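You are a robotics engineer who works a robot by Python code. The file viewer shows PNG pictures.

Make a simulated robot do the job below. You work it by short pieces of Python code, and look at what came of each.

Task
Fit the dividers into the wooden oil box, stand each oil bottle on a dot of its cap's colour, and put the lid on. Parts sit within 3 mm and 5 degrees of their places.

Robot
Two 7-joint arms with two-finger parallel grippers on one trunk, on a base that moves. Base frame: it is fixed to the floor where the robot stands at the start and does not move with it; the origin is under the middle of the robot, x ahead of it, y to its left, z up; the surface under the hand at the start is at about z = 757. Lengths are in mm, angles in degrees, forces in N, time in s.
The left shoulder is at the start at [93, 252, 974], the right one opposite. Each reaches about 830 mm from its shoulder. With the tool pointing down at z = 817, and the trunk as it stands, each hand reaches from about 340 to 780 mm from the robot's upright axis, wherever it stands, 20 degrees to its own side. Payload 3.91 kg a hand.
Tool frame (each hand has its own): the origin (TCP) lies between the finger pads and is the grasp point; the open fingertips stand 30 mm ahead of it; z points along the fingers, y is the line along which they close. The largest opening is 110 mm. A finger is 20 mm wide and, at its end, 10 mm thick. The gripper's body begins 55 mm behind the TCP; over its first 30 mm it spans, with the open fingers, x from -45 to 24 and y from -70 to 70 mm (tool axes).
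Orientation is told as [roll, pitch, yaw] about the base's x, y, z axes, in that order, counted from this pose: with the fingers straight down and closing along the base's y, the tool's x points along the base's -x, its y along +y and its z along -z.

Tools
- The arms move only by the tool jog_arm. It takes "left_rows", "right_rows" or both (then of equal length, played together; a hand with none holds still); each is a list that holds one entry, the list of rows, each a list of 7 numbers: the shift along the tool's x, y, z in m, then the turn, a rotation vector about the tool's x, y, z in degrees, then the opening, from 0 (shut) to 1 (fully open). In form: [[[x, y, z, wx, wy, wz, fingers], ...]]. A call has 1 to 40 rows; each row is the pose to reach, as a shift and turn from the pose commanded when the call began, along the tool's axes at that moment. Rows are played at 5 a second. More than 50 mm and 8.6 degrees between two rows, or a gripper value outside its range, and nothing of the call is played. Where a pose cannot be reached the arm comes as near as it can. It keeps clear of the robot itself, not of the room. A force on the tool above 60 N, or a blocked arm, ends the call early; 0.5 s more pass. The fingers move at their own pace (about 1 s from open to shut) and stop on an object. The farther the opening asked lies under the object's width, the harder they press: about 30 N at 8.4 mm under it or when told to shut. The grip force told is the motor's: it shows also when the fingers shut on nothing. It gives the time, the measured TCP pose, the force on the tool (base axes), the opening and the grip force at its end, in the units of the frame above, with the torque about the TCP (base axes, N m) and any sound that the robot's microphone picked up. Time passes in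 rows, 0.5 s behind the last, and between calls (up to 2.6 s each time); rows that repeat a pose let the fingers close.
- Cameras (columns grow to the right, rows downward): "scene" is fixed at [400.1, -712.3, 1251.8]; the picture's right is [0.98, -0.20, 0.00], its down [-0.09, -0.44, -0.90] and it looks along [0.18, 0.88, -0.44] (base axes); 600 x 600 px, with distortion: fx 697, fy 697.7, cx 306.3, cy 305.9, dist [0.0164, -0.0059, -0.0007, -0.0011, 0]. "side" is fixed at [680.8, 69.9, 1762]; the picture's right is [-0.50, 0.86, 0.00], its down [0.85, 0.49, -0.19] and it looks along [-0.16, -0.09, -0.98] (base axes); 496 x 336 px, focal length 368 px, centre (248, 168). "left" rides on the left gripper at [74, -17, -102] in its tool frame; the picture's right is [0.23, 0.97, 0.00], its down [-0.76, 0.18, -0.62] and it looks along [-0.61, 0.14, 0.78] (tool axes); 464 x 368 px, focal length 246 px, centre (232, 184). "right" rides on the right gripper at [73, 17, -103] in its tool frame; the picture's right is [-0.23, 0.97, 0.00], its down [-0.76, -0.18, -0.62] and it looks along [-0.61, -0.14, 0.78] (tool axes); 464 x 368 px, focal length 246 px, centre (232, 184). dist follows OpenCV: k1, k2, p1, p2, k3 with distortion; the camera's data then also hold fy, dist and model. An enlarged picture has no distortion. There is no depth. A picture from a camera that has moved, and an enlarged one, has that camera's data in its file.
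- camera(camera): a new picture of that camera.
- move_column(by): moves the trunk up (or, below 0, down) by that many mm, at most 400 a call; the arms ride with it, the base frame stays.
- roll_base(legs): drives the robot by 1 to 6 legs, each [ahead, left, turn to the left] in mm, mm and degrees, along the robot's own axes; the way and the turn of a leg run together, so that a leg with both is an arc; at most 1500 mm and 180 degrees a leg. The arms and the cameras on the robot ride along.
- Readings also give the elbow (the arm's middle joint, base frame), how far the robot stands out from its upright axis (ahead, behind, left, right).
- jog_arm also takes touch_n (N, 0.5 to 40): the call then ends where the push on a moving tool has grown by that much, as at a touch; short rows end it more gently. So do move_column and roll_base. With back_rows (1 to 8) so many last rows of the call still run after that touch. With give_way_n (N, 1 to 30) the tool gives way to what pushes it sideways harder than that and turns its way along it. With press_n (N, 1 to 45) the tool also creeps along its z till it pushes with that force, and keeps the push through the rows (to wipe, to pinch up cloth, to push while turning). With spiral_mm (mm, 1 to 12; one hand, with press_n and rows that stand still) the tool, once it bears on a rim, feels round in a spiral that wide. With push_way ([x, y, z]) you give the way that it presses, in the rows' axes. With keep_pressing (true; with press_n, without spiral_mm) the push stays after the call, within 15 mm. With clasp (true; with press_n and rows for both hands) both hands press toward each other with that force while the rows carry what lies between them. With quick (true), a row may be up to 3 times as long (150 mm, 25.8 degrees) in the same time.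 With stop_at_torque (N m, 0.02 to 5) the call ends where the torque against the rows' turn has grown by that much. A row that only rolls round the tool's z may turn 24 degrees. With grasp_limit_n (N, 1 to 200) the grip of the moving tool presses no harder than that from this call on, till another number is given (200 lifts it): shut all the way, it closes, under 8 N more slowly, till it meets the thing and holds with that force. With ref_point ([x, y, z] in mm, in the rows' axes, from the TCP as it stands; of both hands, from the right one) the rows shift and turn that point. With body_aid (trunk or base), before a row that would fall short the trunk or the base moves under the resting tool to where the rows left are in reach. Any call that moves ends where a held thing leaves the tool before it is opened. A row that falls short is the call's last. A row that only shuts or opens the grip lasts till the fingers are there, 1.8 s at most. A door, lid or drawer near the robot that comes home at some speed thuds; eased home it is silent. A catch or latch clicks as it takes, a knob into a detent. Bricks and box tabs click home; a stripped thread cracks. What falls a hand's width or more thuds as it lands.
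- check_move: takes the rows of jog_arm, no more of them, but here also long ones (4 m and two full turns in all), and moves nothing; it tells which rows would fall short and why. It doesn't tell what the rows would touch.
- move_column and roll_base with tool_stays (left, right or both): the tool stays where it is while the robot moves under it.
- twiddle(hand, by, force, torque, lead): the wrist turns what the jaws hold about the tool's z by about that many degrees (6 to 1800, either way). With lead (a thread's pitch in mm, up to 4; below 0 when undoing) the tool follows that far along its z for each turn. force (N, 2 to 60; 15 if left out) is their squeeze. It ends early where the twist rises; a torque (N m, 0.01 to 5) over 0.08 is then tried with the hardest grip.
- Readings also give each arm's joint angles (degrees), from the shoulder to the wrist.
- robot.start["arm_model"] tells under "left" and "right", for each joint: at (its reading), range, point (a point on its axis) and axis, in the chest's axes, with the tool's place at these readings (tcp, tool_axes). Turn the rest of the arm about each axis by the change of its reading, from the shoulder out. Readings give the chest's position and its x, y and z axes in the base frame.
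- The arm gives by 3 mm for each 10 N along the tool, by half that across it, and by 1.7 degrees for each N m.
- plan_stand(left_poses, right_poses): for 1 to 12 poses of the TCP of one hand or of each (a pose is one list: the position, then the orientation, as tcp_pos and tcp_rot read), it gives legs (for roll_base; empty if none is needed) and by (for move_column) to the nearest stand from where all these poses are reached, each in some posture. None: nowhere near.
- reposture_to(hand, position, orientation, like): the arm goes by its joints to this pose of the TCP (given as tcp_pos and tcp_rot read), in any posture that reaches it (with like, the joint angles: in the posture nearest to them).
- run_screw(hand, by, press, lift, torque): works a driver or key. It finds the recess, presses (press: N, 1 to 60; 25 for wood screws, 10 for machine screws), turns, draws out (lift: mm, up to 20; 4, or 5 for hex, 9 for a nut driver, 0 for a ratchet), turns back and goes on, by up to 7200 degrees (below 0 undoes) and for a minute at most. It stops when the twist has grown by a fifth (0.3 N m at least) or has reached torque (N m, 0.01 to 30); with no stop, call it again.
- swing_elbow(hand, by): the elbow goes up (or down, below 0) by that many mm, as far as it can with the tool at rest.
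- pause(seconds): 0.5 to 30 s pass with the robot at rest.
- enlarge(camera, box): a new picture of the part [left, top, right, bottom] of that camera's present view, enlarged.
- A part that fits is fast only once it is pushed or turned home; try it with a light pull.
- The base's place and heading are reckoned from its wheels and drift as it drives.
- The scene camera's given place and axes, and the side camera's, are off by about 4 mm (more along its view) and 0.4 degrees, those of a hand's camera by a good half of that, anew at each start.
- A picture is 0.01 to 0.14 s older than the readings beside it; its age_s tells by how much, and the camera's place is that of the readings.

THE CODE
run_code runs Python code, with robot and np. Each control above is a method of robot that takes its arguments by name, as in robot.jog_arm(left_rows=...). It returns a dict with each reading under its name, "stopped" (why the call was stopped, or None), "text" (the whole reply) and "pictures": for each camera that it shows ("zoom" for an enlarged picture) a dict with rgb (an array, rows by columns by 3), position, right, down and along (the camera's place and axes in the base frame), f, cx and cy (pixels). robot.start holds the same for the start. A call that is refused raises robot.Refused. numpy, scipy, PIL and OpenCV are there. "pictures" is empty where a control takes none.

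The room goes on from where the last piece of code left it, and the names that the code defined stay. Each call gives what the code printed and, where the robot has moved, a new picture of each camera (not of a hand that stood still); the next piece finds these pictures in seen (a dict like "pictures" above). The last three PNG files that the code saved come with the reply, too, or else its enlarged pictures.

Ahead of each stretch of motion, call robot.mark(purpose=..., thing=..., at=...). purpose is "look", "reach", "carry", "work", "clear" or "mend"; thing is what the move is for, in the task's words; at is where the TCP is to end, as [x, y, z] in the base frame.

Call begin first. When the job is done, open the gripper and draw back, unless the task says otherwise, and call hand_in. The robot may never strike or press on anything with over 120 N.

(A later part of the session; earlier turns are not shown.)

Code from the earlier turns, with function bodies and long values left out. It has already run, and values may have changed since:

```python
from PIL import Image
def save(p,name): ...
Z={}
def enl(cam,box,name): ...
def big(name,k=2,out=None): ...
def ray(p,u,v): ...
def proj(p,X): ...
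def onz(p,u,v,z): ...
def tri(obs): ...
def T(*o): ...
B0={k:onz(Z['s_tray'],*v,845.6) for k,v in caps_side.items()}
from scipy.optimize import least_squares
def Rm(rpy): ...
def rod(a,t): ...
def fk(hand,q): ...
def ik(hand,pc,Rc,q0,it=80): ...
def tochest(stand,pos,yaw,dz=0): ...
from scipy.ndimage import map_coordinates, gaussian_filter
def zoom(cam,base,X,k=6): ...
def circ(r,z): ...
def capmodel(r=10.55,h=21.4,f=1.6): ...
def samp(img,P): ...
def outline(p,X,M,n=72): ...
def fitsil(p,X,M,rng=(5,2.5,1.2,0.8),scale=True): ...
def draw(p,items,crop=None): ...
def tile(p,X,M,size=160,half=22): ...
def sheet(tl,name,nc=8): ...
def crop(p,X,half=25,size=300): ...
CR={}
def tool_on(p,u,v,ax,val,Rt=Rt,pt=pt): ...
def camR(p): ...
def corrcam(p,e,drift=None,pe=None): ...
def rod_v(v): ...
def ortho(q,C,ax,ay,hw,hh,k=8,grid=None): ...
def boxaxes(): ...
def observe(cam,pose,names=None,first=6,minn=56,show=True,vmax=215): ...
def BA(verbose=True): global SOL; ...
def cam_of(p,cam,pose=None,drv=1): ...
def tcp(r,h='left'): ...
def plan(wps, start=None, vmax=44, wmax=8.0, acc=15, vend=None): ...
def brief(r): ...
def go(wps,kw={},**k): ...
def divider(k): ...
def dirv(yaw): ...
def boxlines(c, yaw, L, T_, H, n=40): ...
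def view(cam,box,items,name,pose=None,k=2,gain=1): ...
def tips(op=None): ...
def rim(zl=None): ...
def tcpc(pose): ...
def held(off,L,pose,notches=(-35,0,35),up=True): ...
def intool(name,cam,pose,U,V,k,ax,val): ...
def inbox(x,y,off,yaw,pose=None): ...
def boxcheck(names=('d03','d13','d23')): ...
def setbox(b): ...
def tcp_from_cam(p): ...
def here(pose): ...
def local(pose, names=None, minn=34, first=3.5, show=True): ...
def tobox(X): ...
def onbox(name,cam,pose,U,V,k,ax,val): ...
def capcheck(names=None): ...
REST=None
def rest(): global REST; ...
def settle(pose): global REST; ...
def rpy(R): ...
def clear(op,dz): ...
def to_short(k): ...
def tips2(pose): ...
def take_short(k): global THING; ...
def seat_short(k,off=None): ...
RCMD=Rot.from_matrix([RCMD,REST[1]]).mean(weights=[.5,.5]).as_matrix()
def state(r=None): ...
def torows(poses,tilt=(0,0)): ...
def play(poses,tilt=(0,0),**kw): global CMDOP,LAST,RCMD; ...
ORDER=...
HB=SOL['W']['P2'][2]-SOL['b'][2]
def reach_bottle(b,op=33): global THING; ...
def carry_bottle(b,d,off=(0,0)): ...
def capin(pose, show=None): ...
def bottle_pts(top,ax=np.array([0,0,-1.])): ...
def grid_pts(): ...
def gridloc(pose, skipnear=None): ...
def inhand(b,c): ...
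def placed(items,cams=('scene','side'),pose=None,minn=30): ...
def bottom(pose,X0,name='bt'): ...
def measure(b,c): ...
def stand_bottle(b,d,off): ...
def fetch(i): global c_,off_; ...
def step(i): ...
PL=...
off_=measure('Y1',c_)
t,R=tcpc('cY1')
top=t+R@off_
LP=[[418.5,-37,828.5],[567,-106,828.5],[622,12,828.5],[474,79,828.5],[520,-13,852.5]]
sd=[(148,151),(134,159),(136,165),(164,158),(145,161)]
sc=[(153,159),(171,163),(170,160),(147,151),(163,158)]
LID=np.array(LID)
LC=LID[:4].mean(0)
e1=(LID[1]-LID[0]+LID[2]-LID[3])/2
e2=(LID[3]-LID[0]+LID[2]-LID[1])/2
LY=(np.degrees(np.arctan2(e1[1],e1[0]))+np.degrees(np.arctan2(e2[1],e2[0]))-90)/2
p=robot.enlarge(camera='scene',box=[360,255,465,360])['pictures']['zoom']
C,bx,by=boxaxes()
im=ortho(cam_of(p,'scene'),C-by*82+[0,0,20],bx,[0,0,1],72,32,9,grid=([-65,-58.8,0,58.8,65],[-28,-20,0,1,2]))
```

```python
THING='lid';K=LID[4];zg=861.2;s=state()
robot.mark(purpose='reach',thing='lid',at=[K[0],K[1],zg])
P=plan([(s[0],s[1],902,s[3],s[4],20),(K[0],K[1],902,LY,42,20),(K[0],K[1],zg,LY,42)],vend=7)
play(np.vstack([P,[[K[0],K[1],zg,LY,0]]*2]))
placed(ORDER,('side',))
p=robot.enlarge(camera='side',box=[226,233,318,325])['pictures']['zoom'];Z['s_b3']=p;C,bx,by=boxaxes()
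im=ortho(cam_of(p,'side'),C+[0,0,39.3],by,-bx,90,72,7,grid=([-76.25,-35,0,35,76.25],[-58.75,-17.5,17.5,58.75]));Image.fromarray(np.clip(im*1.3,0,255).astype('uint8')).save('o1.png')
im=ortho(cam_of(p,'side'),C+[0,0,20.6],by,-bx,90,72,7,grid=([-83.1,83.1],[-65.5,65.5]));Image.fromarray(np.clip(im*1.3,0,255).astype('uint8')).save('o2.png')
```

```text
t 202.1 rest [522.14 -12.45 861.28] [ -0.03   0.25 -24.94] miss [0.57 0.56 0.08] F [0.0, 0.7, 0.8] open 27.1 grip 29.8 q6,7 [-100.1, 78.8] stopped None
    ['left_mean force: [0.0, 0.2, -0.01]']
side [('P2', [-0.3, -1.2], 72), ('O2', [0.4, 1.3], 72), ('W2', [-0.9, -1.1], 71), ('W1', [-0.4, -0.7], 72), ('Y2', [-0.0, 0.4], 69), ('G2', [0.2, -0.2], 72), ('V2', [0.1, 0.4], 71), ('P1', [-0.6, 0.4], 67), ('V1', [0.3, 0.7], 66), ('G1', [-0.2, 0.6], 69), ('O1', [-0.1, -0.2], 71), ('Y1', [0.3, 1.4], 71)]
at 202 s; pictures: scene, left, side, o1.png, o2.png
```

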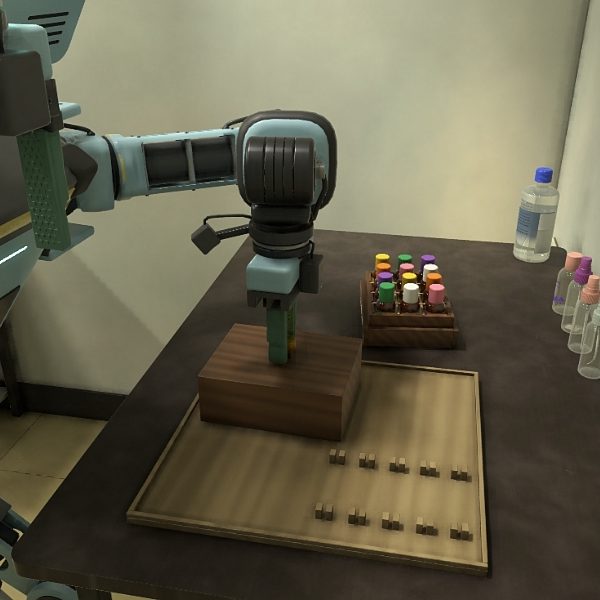

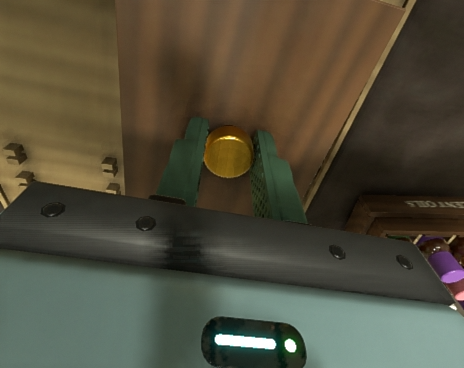

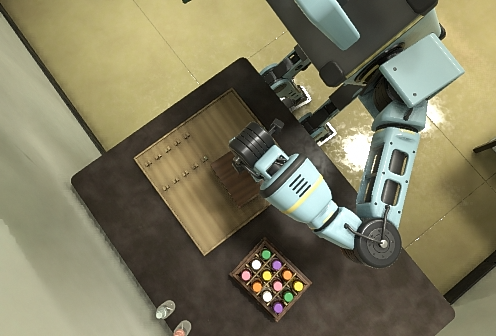

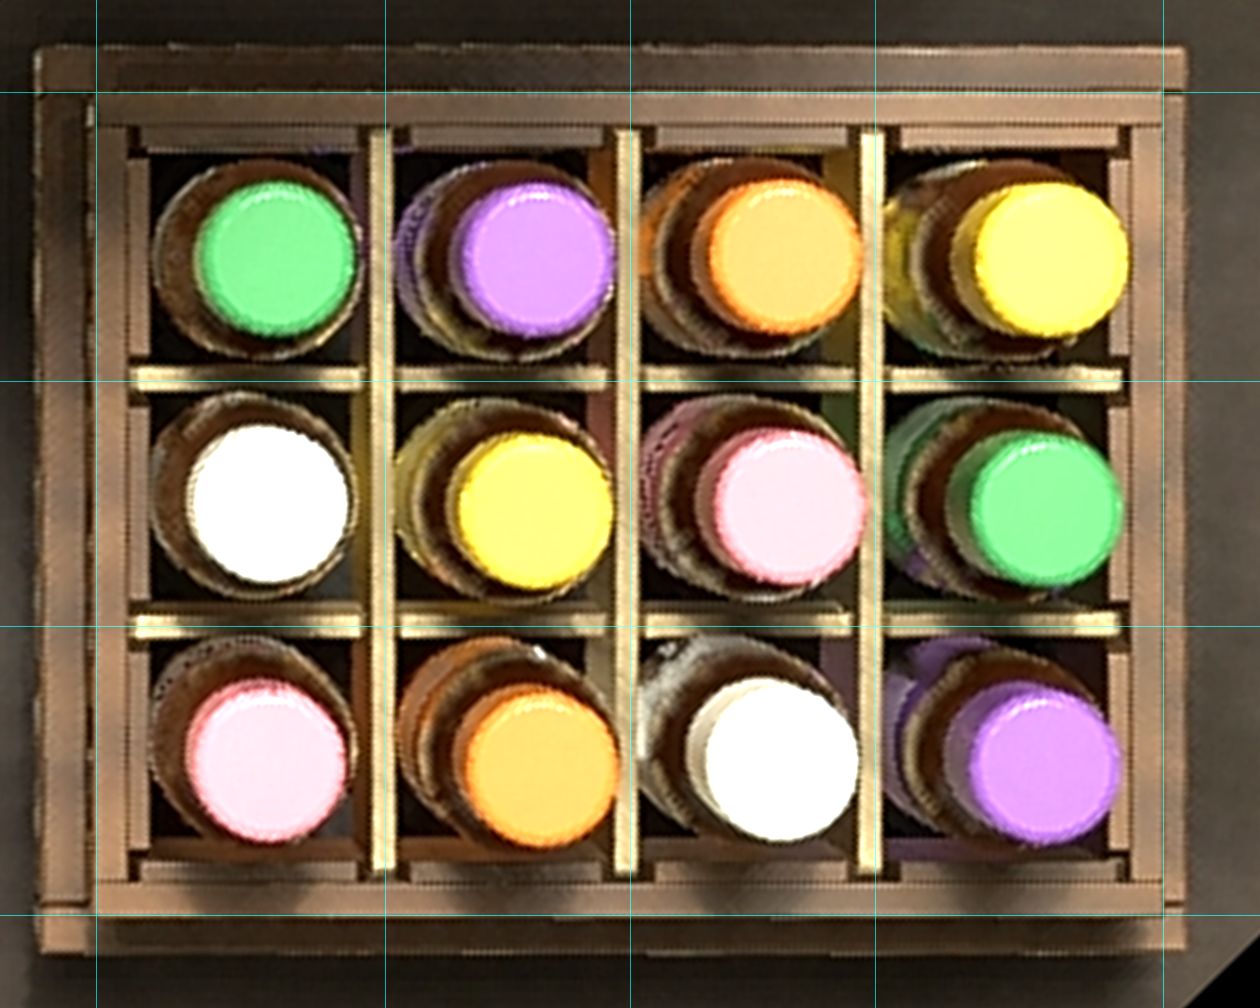

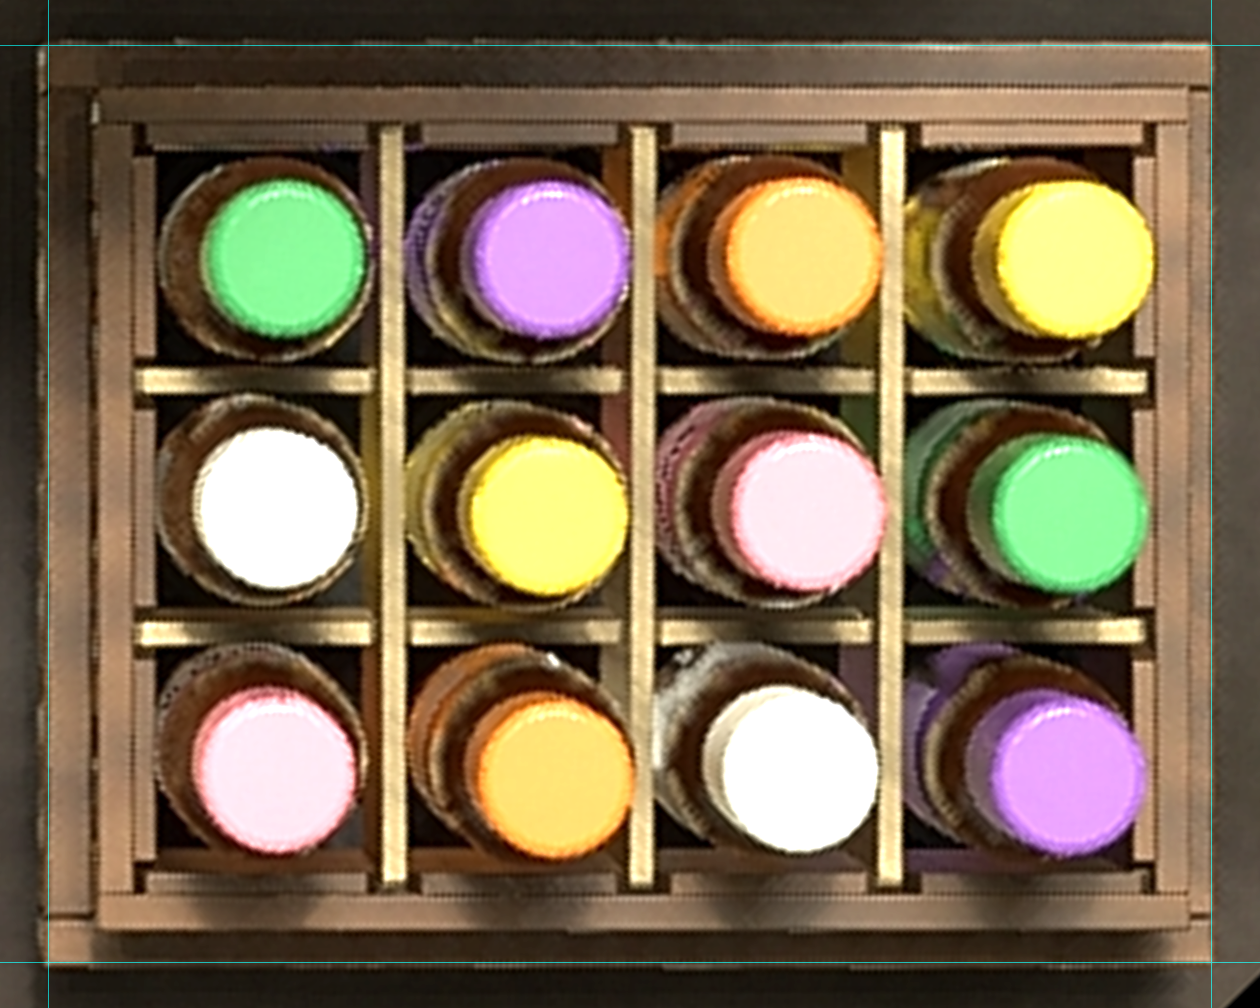

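```python
C,bx,by=boxaxes();YL=SOL['b'][3]-90;s=state();LH=61.7
ZL0=s[2]-LC[2]   # TCP above the lid's top
zseat=C[2]+20.6+LH+ZL0;zh=C[2]+39.3+5.5+LH+ZL0;print(ZL0,zseat,zh)
robot.mark(purpose='carry',thing='lid',at=[C[0],C[1],zseat])
m=s[:2]+0.22*(C[:2]-s[:2])
go([(s[0],s[1],900,s[3],0,25),(m[0],m[1],956,s[3]+0.22*(YL-s[3]),0,25),(C[0],C[1],956,YL,0,14),(C[0],C[1],zh,YL,0)],vmax=36,wmax=7,acc=10,vend=5)
def lid_pts(top,R,n=40):
    P=[]
    for z in(0,LH):
        P+=[[x,s_*65.45,z] for x in np.linspace(-83.1,83.1,n) for s_ in(-1,1)]+[[s_*83.1,y,z] for y in np.linspace(-65.45,65.45,n) for s_ in(-1,1)]
    P+=[[a*83.1,b_*65.45,z] for a in(-1,1) for b_ in(-1,1) for z in np.linspace(0,LH,16)]
    return top+np.array(P)@R.T
def base_pts():
    C,bx,by=boxaxes();P=[]
    for hx,hy,z in((65.7,83.3,20.6),(58.75,76.25,39.3)):
        P+=[C+bx*x+by*s_*hy+[0,0,z] for x in np.linspace(-hx,hx,40) for s_ in(-1,1)]+[C+bx*s_*hx+by*y+[0,0,z] for y in np.linspace(-hy,hy,40) for s_ in(-1,1)]
    return np.array(P)
here('lid1');t,R=tcpc('lid1');top=t+R@[0,0,ZL0]
view('scene',[345,220,480,355],[base_pts(),lid_pts(top,R)],'v2',None,2,1.5)
view('side',[215,225,325,330],[base_pts(),lid_pts(top,R)],'v3',None,3,1.3)
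view('left',[60,0,430,230],[lid_pts(top,R)],'v1','lid1',3,1.3)
```

```text
34.0402302197441 881.7124845136949 905.9124845136948
t 206.2 rest [738.56 173.88 905.67] [  -0.23    0.28 -103.81] miss [-1.03  0.76 -0.24] F [-0.2, 0.5, -2.9] open 27.1 grip 30.2 q6,7 [-108.3, -54.1] stopped None
at 206 s; pictures: scene, left, side, v2.png, v3.png, v1.png
```

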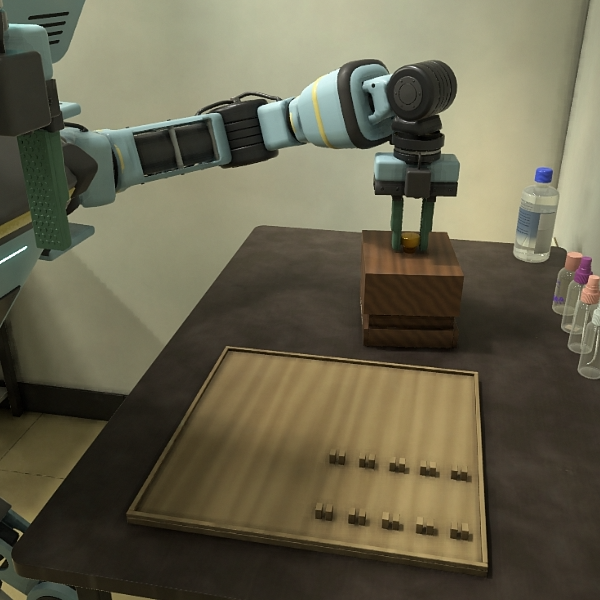

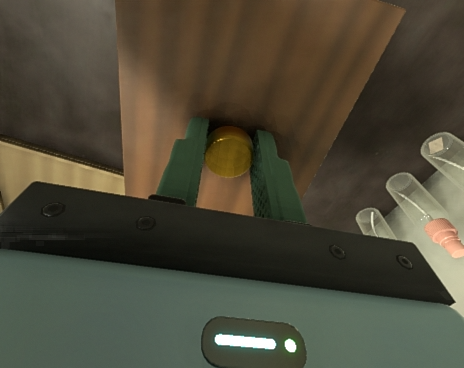

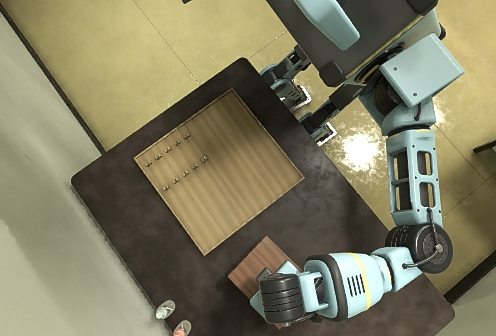

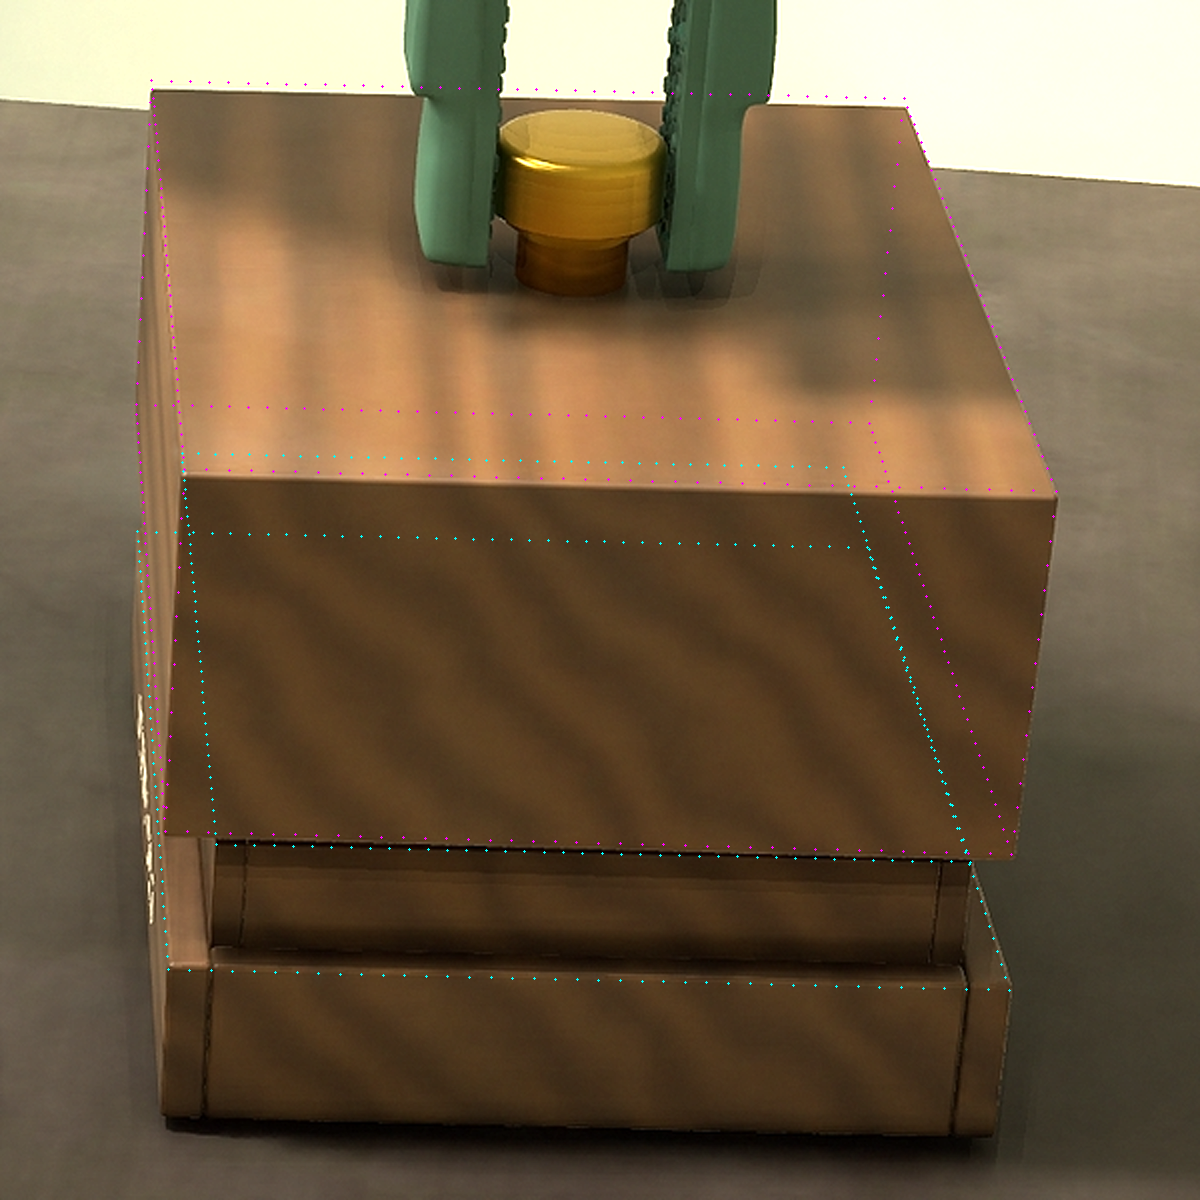

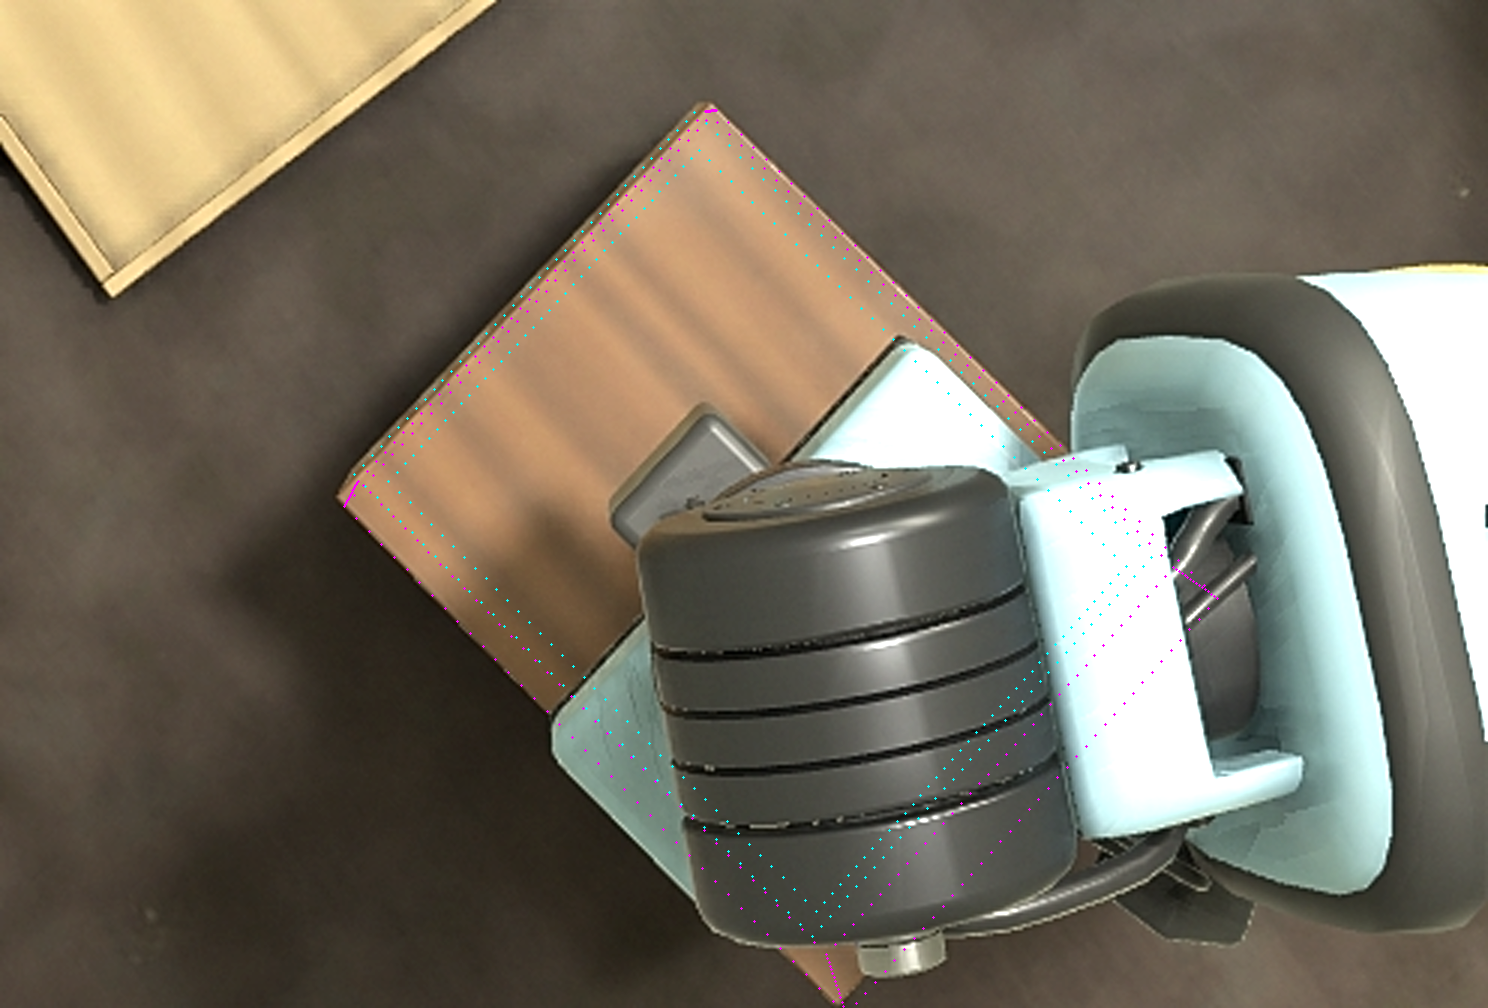

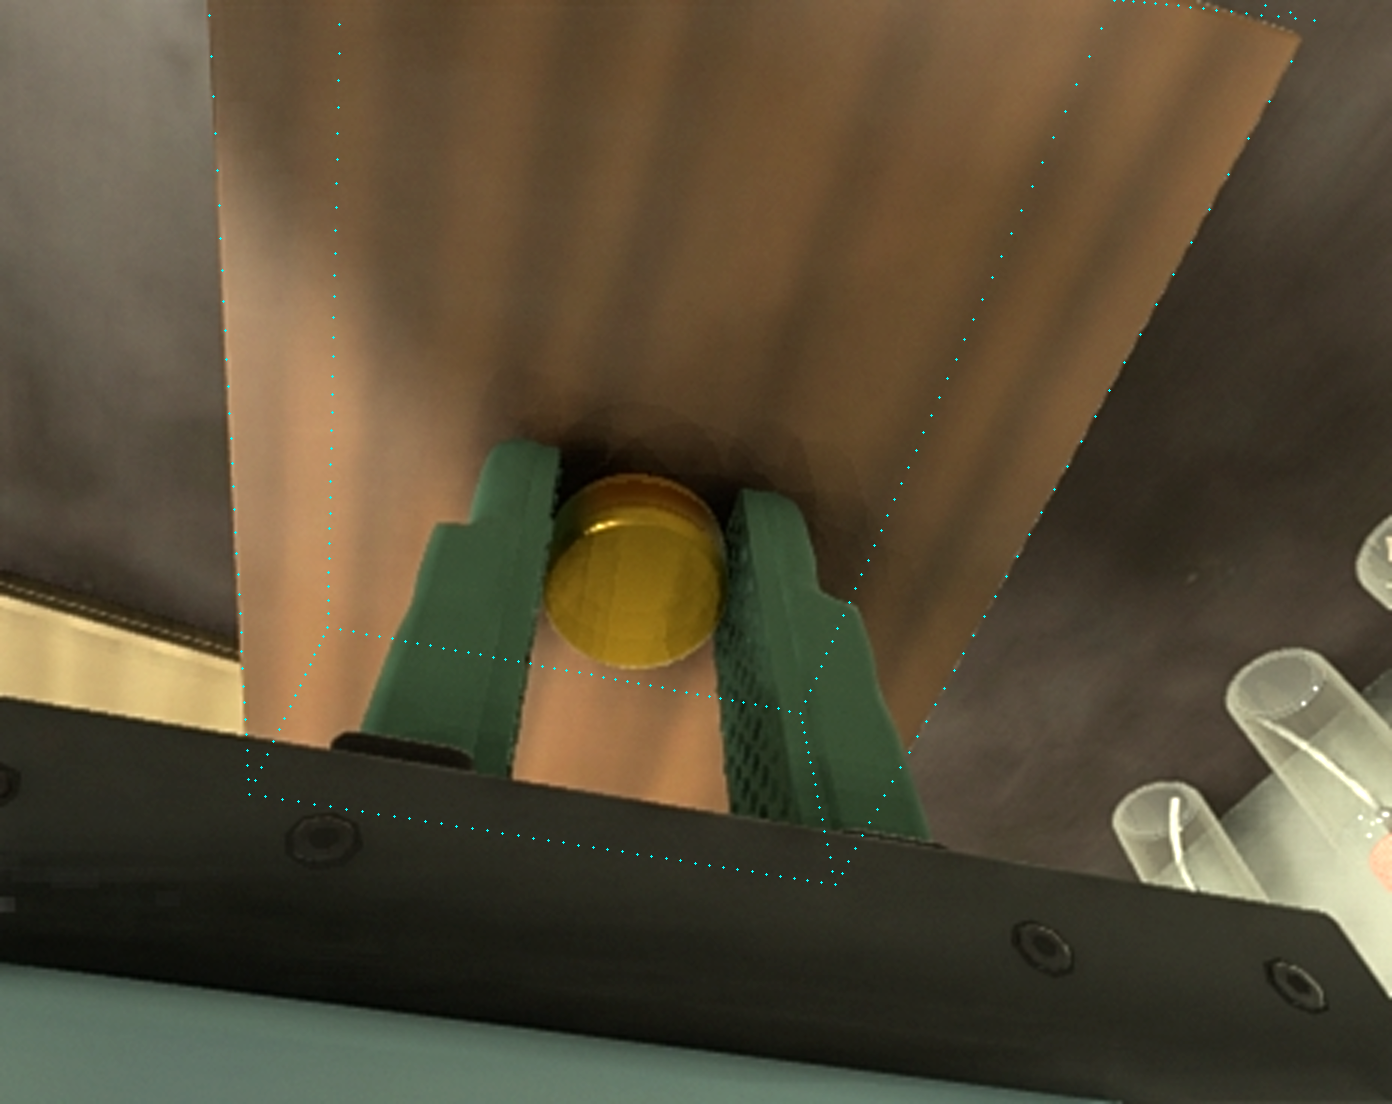

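```python
def edgefit(edges,x0,pics,ranges=(2.5,1.2,.7),prior=(5,5,5,2,2,2),name=None):
    # edges: (camera, A, B) in the part's own axes (box axes when square); x = shift in box axes + turn about them
    C,bx,by=boxaxes();Rb=np.c_[bx,by,[0,0,1]]
    W=lambda x,P:C+(x[:3]+P@rod_v(x[3:]).T)@Rb.T
    x=np.array(x0,float);ims={id(p):gaussian_filter(p['rgb'].astype(float),(.7,.7,0)) for L in pics.values() for p in L}
    for rg in ranges:
        ob=[]
        for ie,(cam,A,B) in enumerate(edges):
            A,B=np.array(A,float),np.array(B,float)
            for f in np.linspace(0,1,25):
                P=A+(B-A)*f;X=W(x,P);cand=[(np.abs(proj(p,X)/np.array(p['rgb'].shape[1::-1])-.5).max(),i) for i,p in enumerate(pics[cam])];m,i=min(cand)
                if m>.48: continue
                p=pics[cam][i];uv=proj(p,X);d=proj(p,W(x,P+(B-A)*.01))-uv;n=np.array([d[1],-d[0]])/np.linalg.norm(d);mm=p['f']/((X-p['position'])@p['along'])
                s=np.linspace(-rg*mm,rg*mm,41);Q=uv+s[:,None]*n;tn=np.array([-n[1],n[0]])
                g=np.linalg.norm(sum(samp(ims[id(p)],Q+n*.8+tn*k)-samp(ims[id(p)],Q-n*.8+tn*k) for k in(-3,-1.5,0,1.5,3)),axis=1)/5;j=g.argmax()
                if g[j]>4 and 0<j<40: ob.append((P,p,Q[j],n,mm,ie))
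        res=lambda y:np.r_[[(proj(p,W(y,P))-uv)@n/mm/.3 for P,p,uv,n,mm,ie in ob],(y-x0)/prior]
        sol=least_squares(res,x,loss='cauchy');x=sol.x
    r=sol.fun[:-6]*.3;print('fit',x,'edge residuals',[(ie,round(float(np.median([e for e,o in zip(r,ob) if o[5]==ie] or [9])),2)) for ie in range(len(edges))]);return x
def tilesfor(cam,Xs):
    q=cam_of(robot.camera(camera=cam)['pictures'][cam],cam);return [cam_of(zoom(cam,q,X,k=5.5),cam) for X in Xs]
hx,hy=65.45,83.1
LE=[('scene',[-60,hy,LH],[-32,hy,LH]),('scene',[42,hy,LH],[62,hy,LH]),('scene',[hx,-78,LH],[hx,78,LH]),('scene',[-60,-hy,LH],[60,-hy,LH]),('scene',[hx,-hy,4],[hx,-hy,LH-4]),('scene',[-hx,-hy,4],[-hx,-hy,LH-4]),('scene',[-60,-hy,0],[60,-hy,0]),('scene',[-hx,hy,5],[-hx,hy,LH-4]),
    ('side',[-60,-hy,LH],[60,-hy,LH]),('side',[-hx,-78,LH],[-hx,20,LH]),('side',[hx,-78,LH],[hx,-22,LH]),('side',[hx,62,LH],[hx,79,LH])]
def lidfit(x0):
    C,bx,by=boxaxes();c=C+[0,0,x0[2]+30]
    pics={'scene':tilesfor('scene',[c+bx*a+by*b_+[0,0,z] for a in(-35,35) for b_,z in((-83,-15),(40,30))]),'side':tilesfor('side',[c+bx*a+by*b_ for a,b_ in((-45,-50),(45,-50),(-45,0),(50,60))])}
    return edgefit(LE,x0,pics),pics
xl,pics=lidfit(np.array([-1,-1.3,44.5,0,0,0]))
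# the lip, from the last clear side picture and the scene picture now
lx,ly=58.75,76.25
BE=[('side',[-54,-ly,39.3],[54,-ly,39.3]),('side',[-54,ly,39.3],[54,ly,39.3]),('side',[lx,-72,39.3],[lx,72,39.3]),('side',[-lx,-72,39.3],[-lx,72,39.3]),('scene',[lx,-ly,23],[lx,-ly,36]),('scene',[-lx,-ly,23],[-lx,-ly,36]),('scene',[65.7,-83.3,-4],[65.7,-83.3,18]),('scene',[-65.7,-83.3,-4],[-65.7,-83.3,18])]
xb=edgefit(BE,np.zeros(6),{'side':[cam_of(Z['s_b3'],'side')],'scene':pics['scene']},ranges=(.9,.6),prior=(2,2,.05,.02,.02,1))
print('hand',tobox(t),rpy(R))
C,bx,by=boxaxes();Rb=np.c_[bx,by,[0,0,1]]
def lidnow(x): 
    Rl=Rb@rod_v(x[3:]);return lid_pts(C+Rb@x[:3]+Rl@[0,0,LH],Rl@np.array([[0,1,0],[1,0,0],[0,0,-1.]]))
view('side',[222,230,284,292],[lidnow(xl)],'v3',None,3,1.5)
view('scene',[355,255,470,355],[base_pts(),lidnow(xl)],'v2',None,2,1.7)
```

```text
fit [-1.81 -1.53 44.29  0.08  0.27 -0.11] edge residuals [(0, 0.07), (1, -0.0), (2, -0.01), (3, 0.18), (4, 0.1), (5, -0.32), (6, -0.17), (7, -0.15), (8, -0.03), (9, -0.07), (10, 0.45), (11, 0.13)]
fit [ 0.06 -0.43  0.   -0.   -0.   -0.07] edge residuals [(0, -0.13), (1, 0.06), (2, 0.18), (3, -0.15), (4, 0.08), (5, -0.16), (6, 0.35), (7, -0.16)]
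hand [ -1.18   0.5  140.3 ] [  -0.23    0.28 -103.81]
at 206 s; pictures: v3.png, v2.png
```

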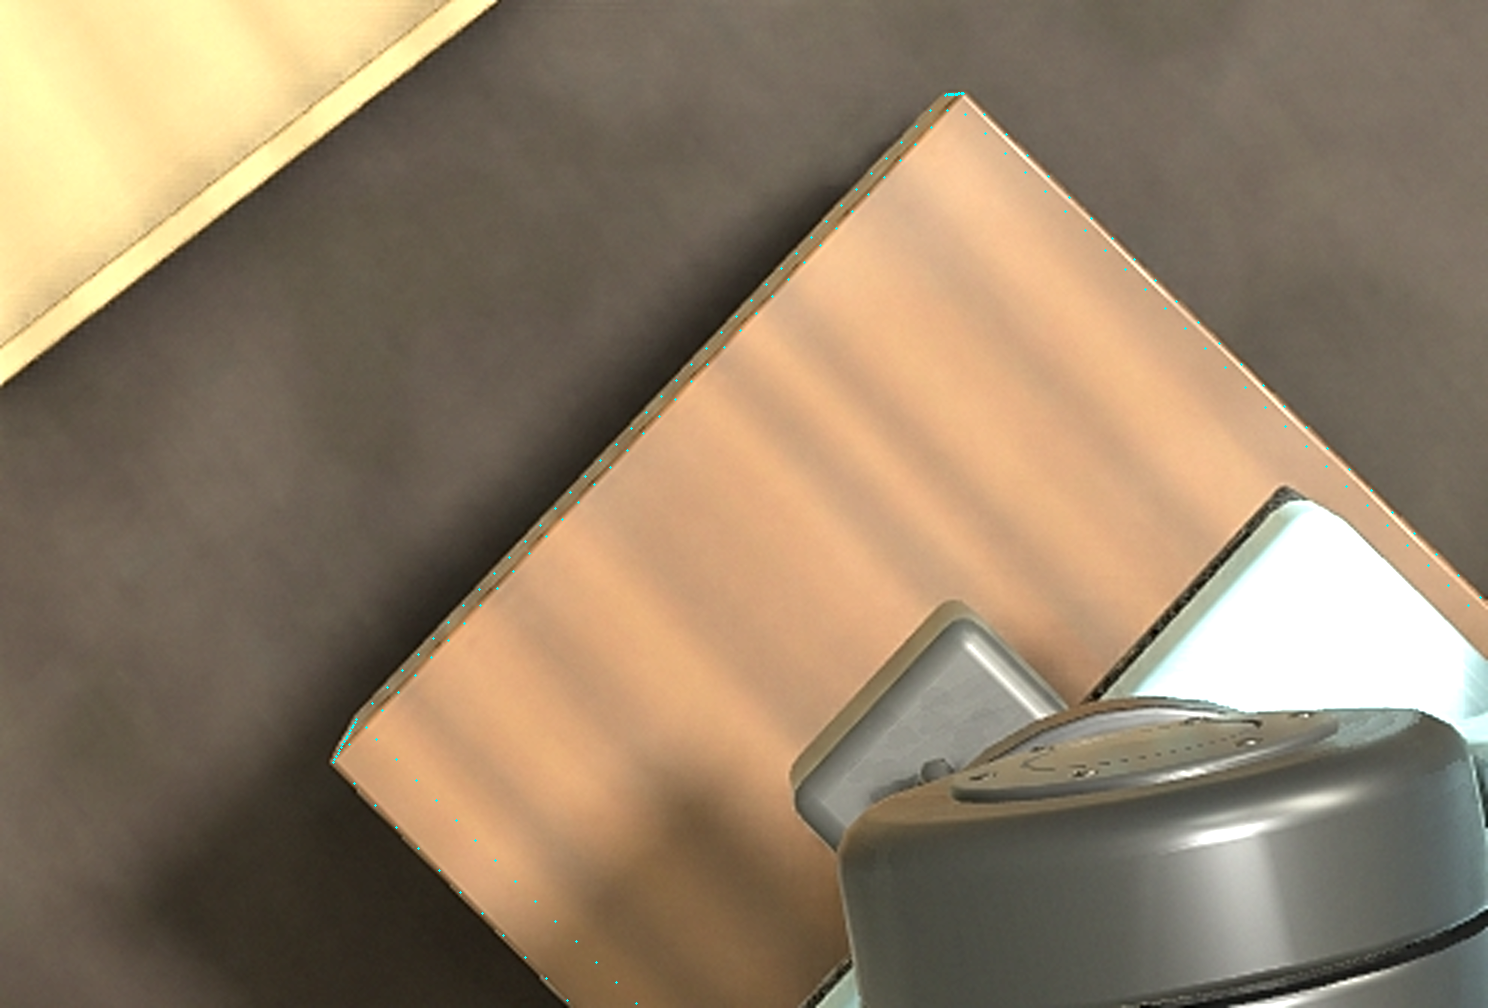

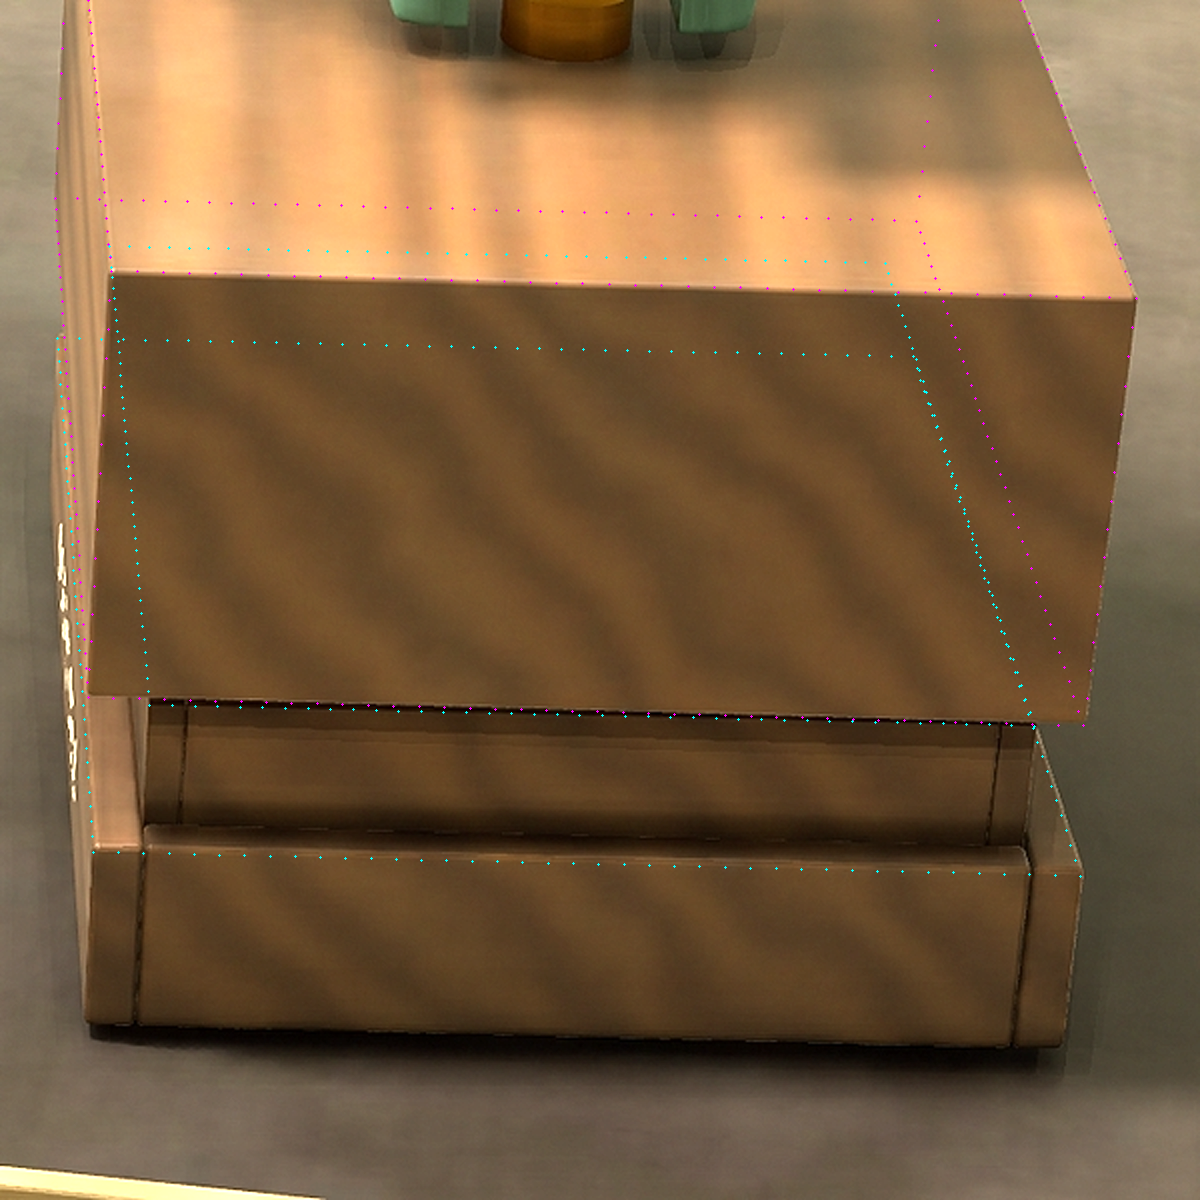

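```python
settle('lid1');s=state();sh=bx*(xb[0]-xl[0]+0.15)+by*(xb[1]-xl[1]+0.35);tg=s[:3]+sh;drop=xl[2]-20.6;ro=rpy(RCMD)
P=[[tg[0],tg[1],s[2]-dz,ro[2],0] for dz in [1.2,2.8,4.5,6.5,9,13,17,21,drop+1.5]]
play(P,tilt=ro[:2],touch_n=6);print('went down',s[2]-REST[0][2],'of',drop)
xl2,pics=lidfit(np.array([0,-.3,xl[2]-(s[2]-REST[0][2]),0,0,0]))
view('scene',[355,255,470,355],[base_pts(),lidnow(xl2)],'v2',None,2,1.7)
```

```text
t 208.3 rest [741.33 173.35 883.24] [  -0.15    0.24 -103.77] miss [ 0.47 -1.45  2.76] F [0.5, 0.4, 4.3] open 27.1 grip 29.6 q6,7 [-105.4, -54.5] stopped None
went down 22.4279794993912 of 23.69033373867486
fit [ 0.59 -0.11 21.56  0.02  0.1  -0.06] edge residuals [(0, 0.04), (1, -0.04), (2, 0.03), (3, -0.03), (4, 0.1), (5, -0.29), (6, 0.28), (7, -0.14), (8, -0.04), (9, -0.11), (10, 0.38), (11, 0.07)]
at 208 s; pictures: scene, left, side, v2.png
```

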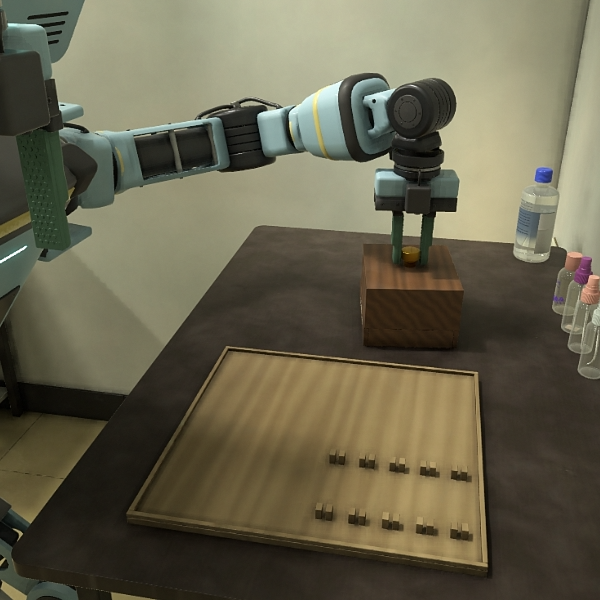

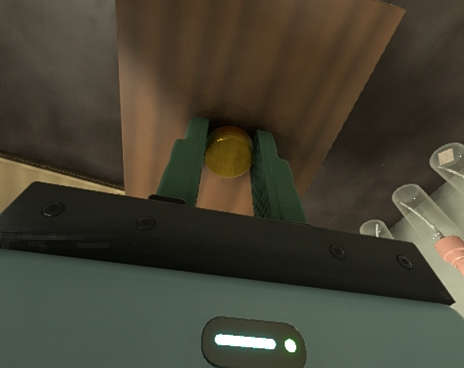

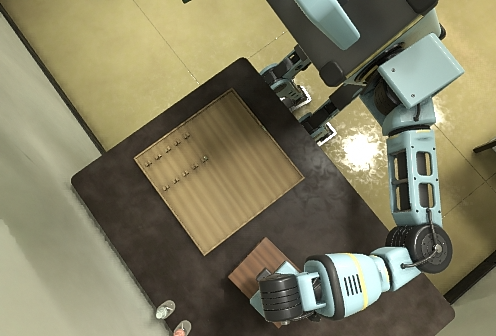

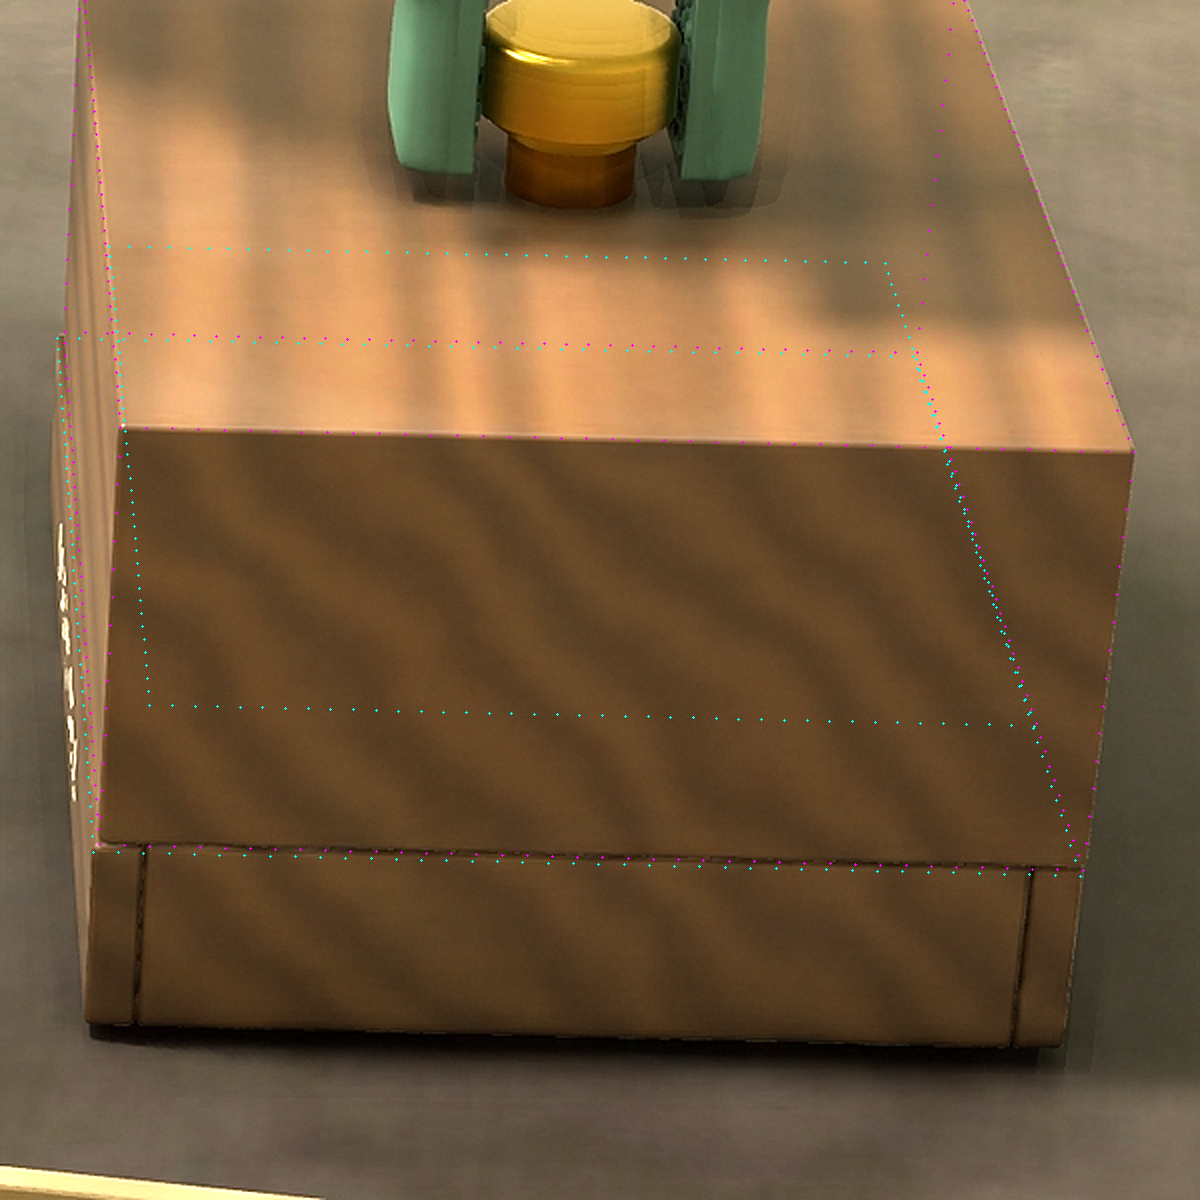

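```python
s=state();end=[600,190,955]
robot.mark(purpose='clear',thing='lid',at=end)
play(np.vstack([[[s[0],s[1],s[2],s[3],44]],plan([(s[0],s[1],945,s[3],70,25),(end[0],end[1],end[2],s[3],110)],start=np.r_[s[:4],44])]))
xl3,pics=lidfit(xl2)
view('scene',[352,285,468,357],[],'v2',None,2,1.7)
view('side',[215,225,325,330],[],'v3',None,2,1.3)
```

```text
t 210.7 rest [599.95 191.33 952.46] [   0.13    0.06 -103.84] miss [-0.05  1.33 -2.54] F [0.1, -0.5, 0.1] open 110.0 grip 0.0 q6,7 [-114.4, -34.0] stopped None
fit [ 0.72  0.06 21.68  0.03 -0.02 -0.04] edge residuals [(0, 0.07), (1, -0.04), (2, 0.24), (3, 0.03), (4, 0.1), (5, -0.29), (6, 0.07), (7, -0.17), (8, -0.06), (9, -0.32), (10, 0.31), (11, 0.04)]
at 211 s; pictures: scene, left, side, v2.png, v3.png
```

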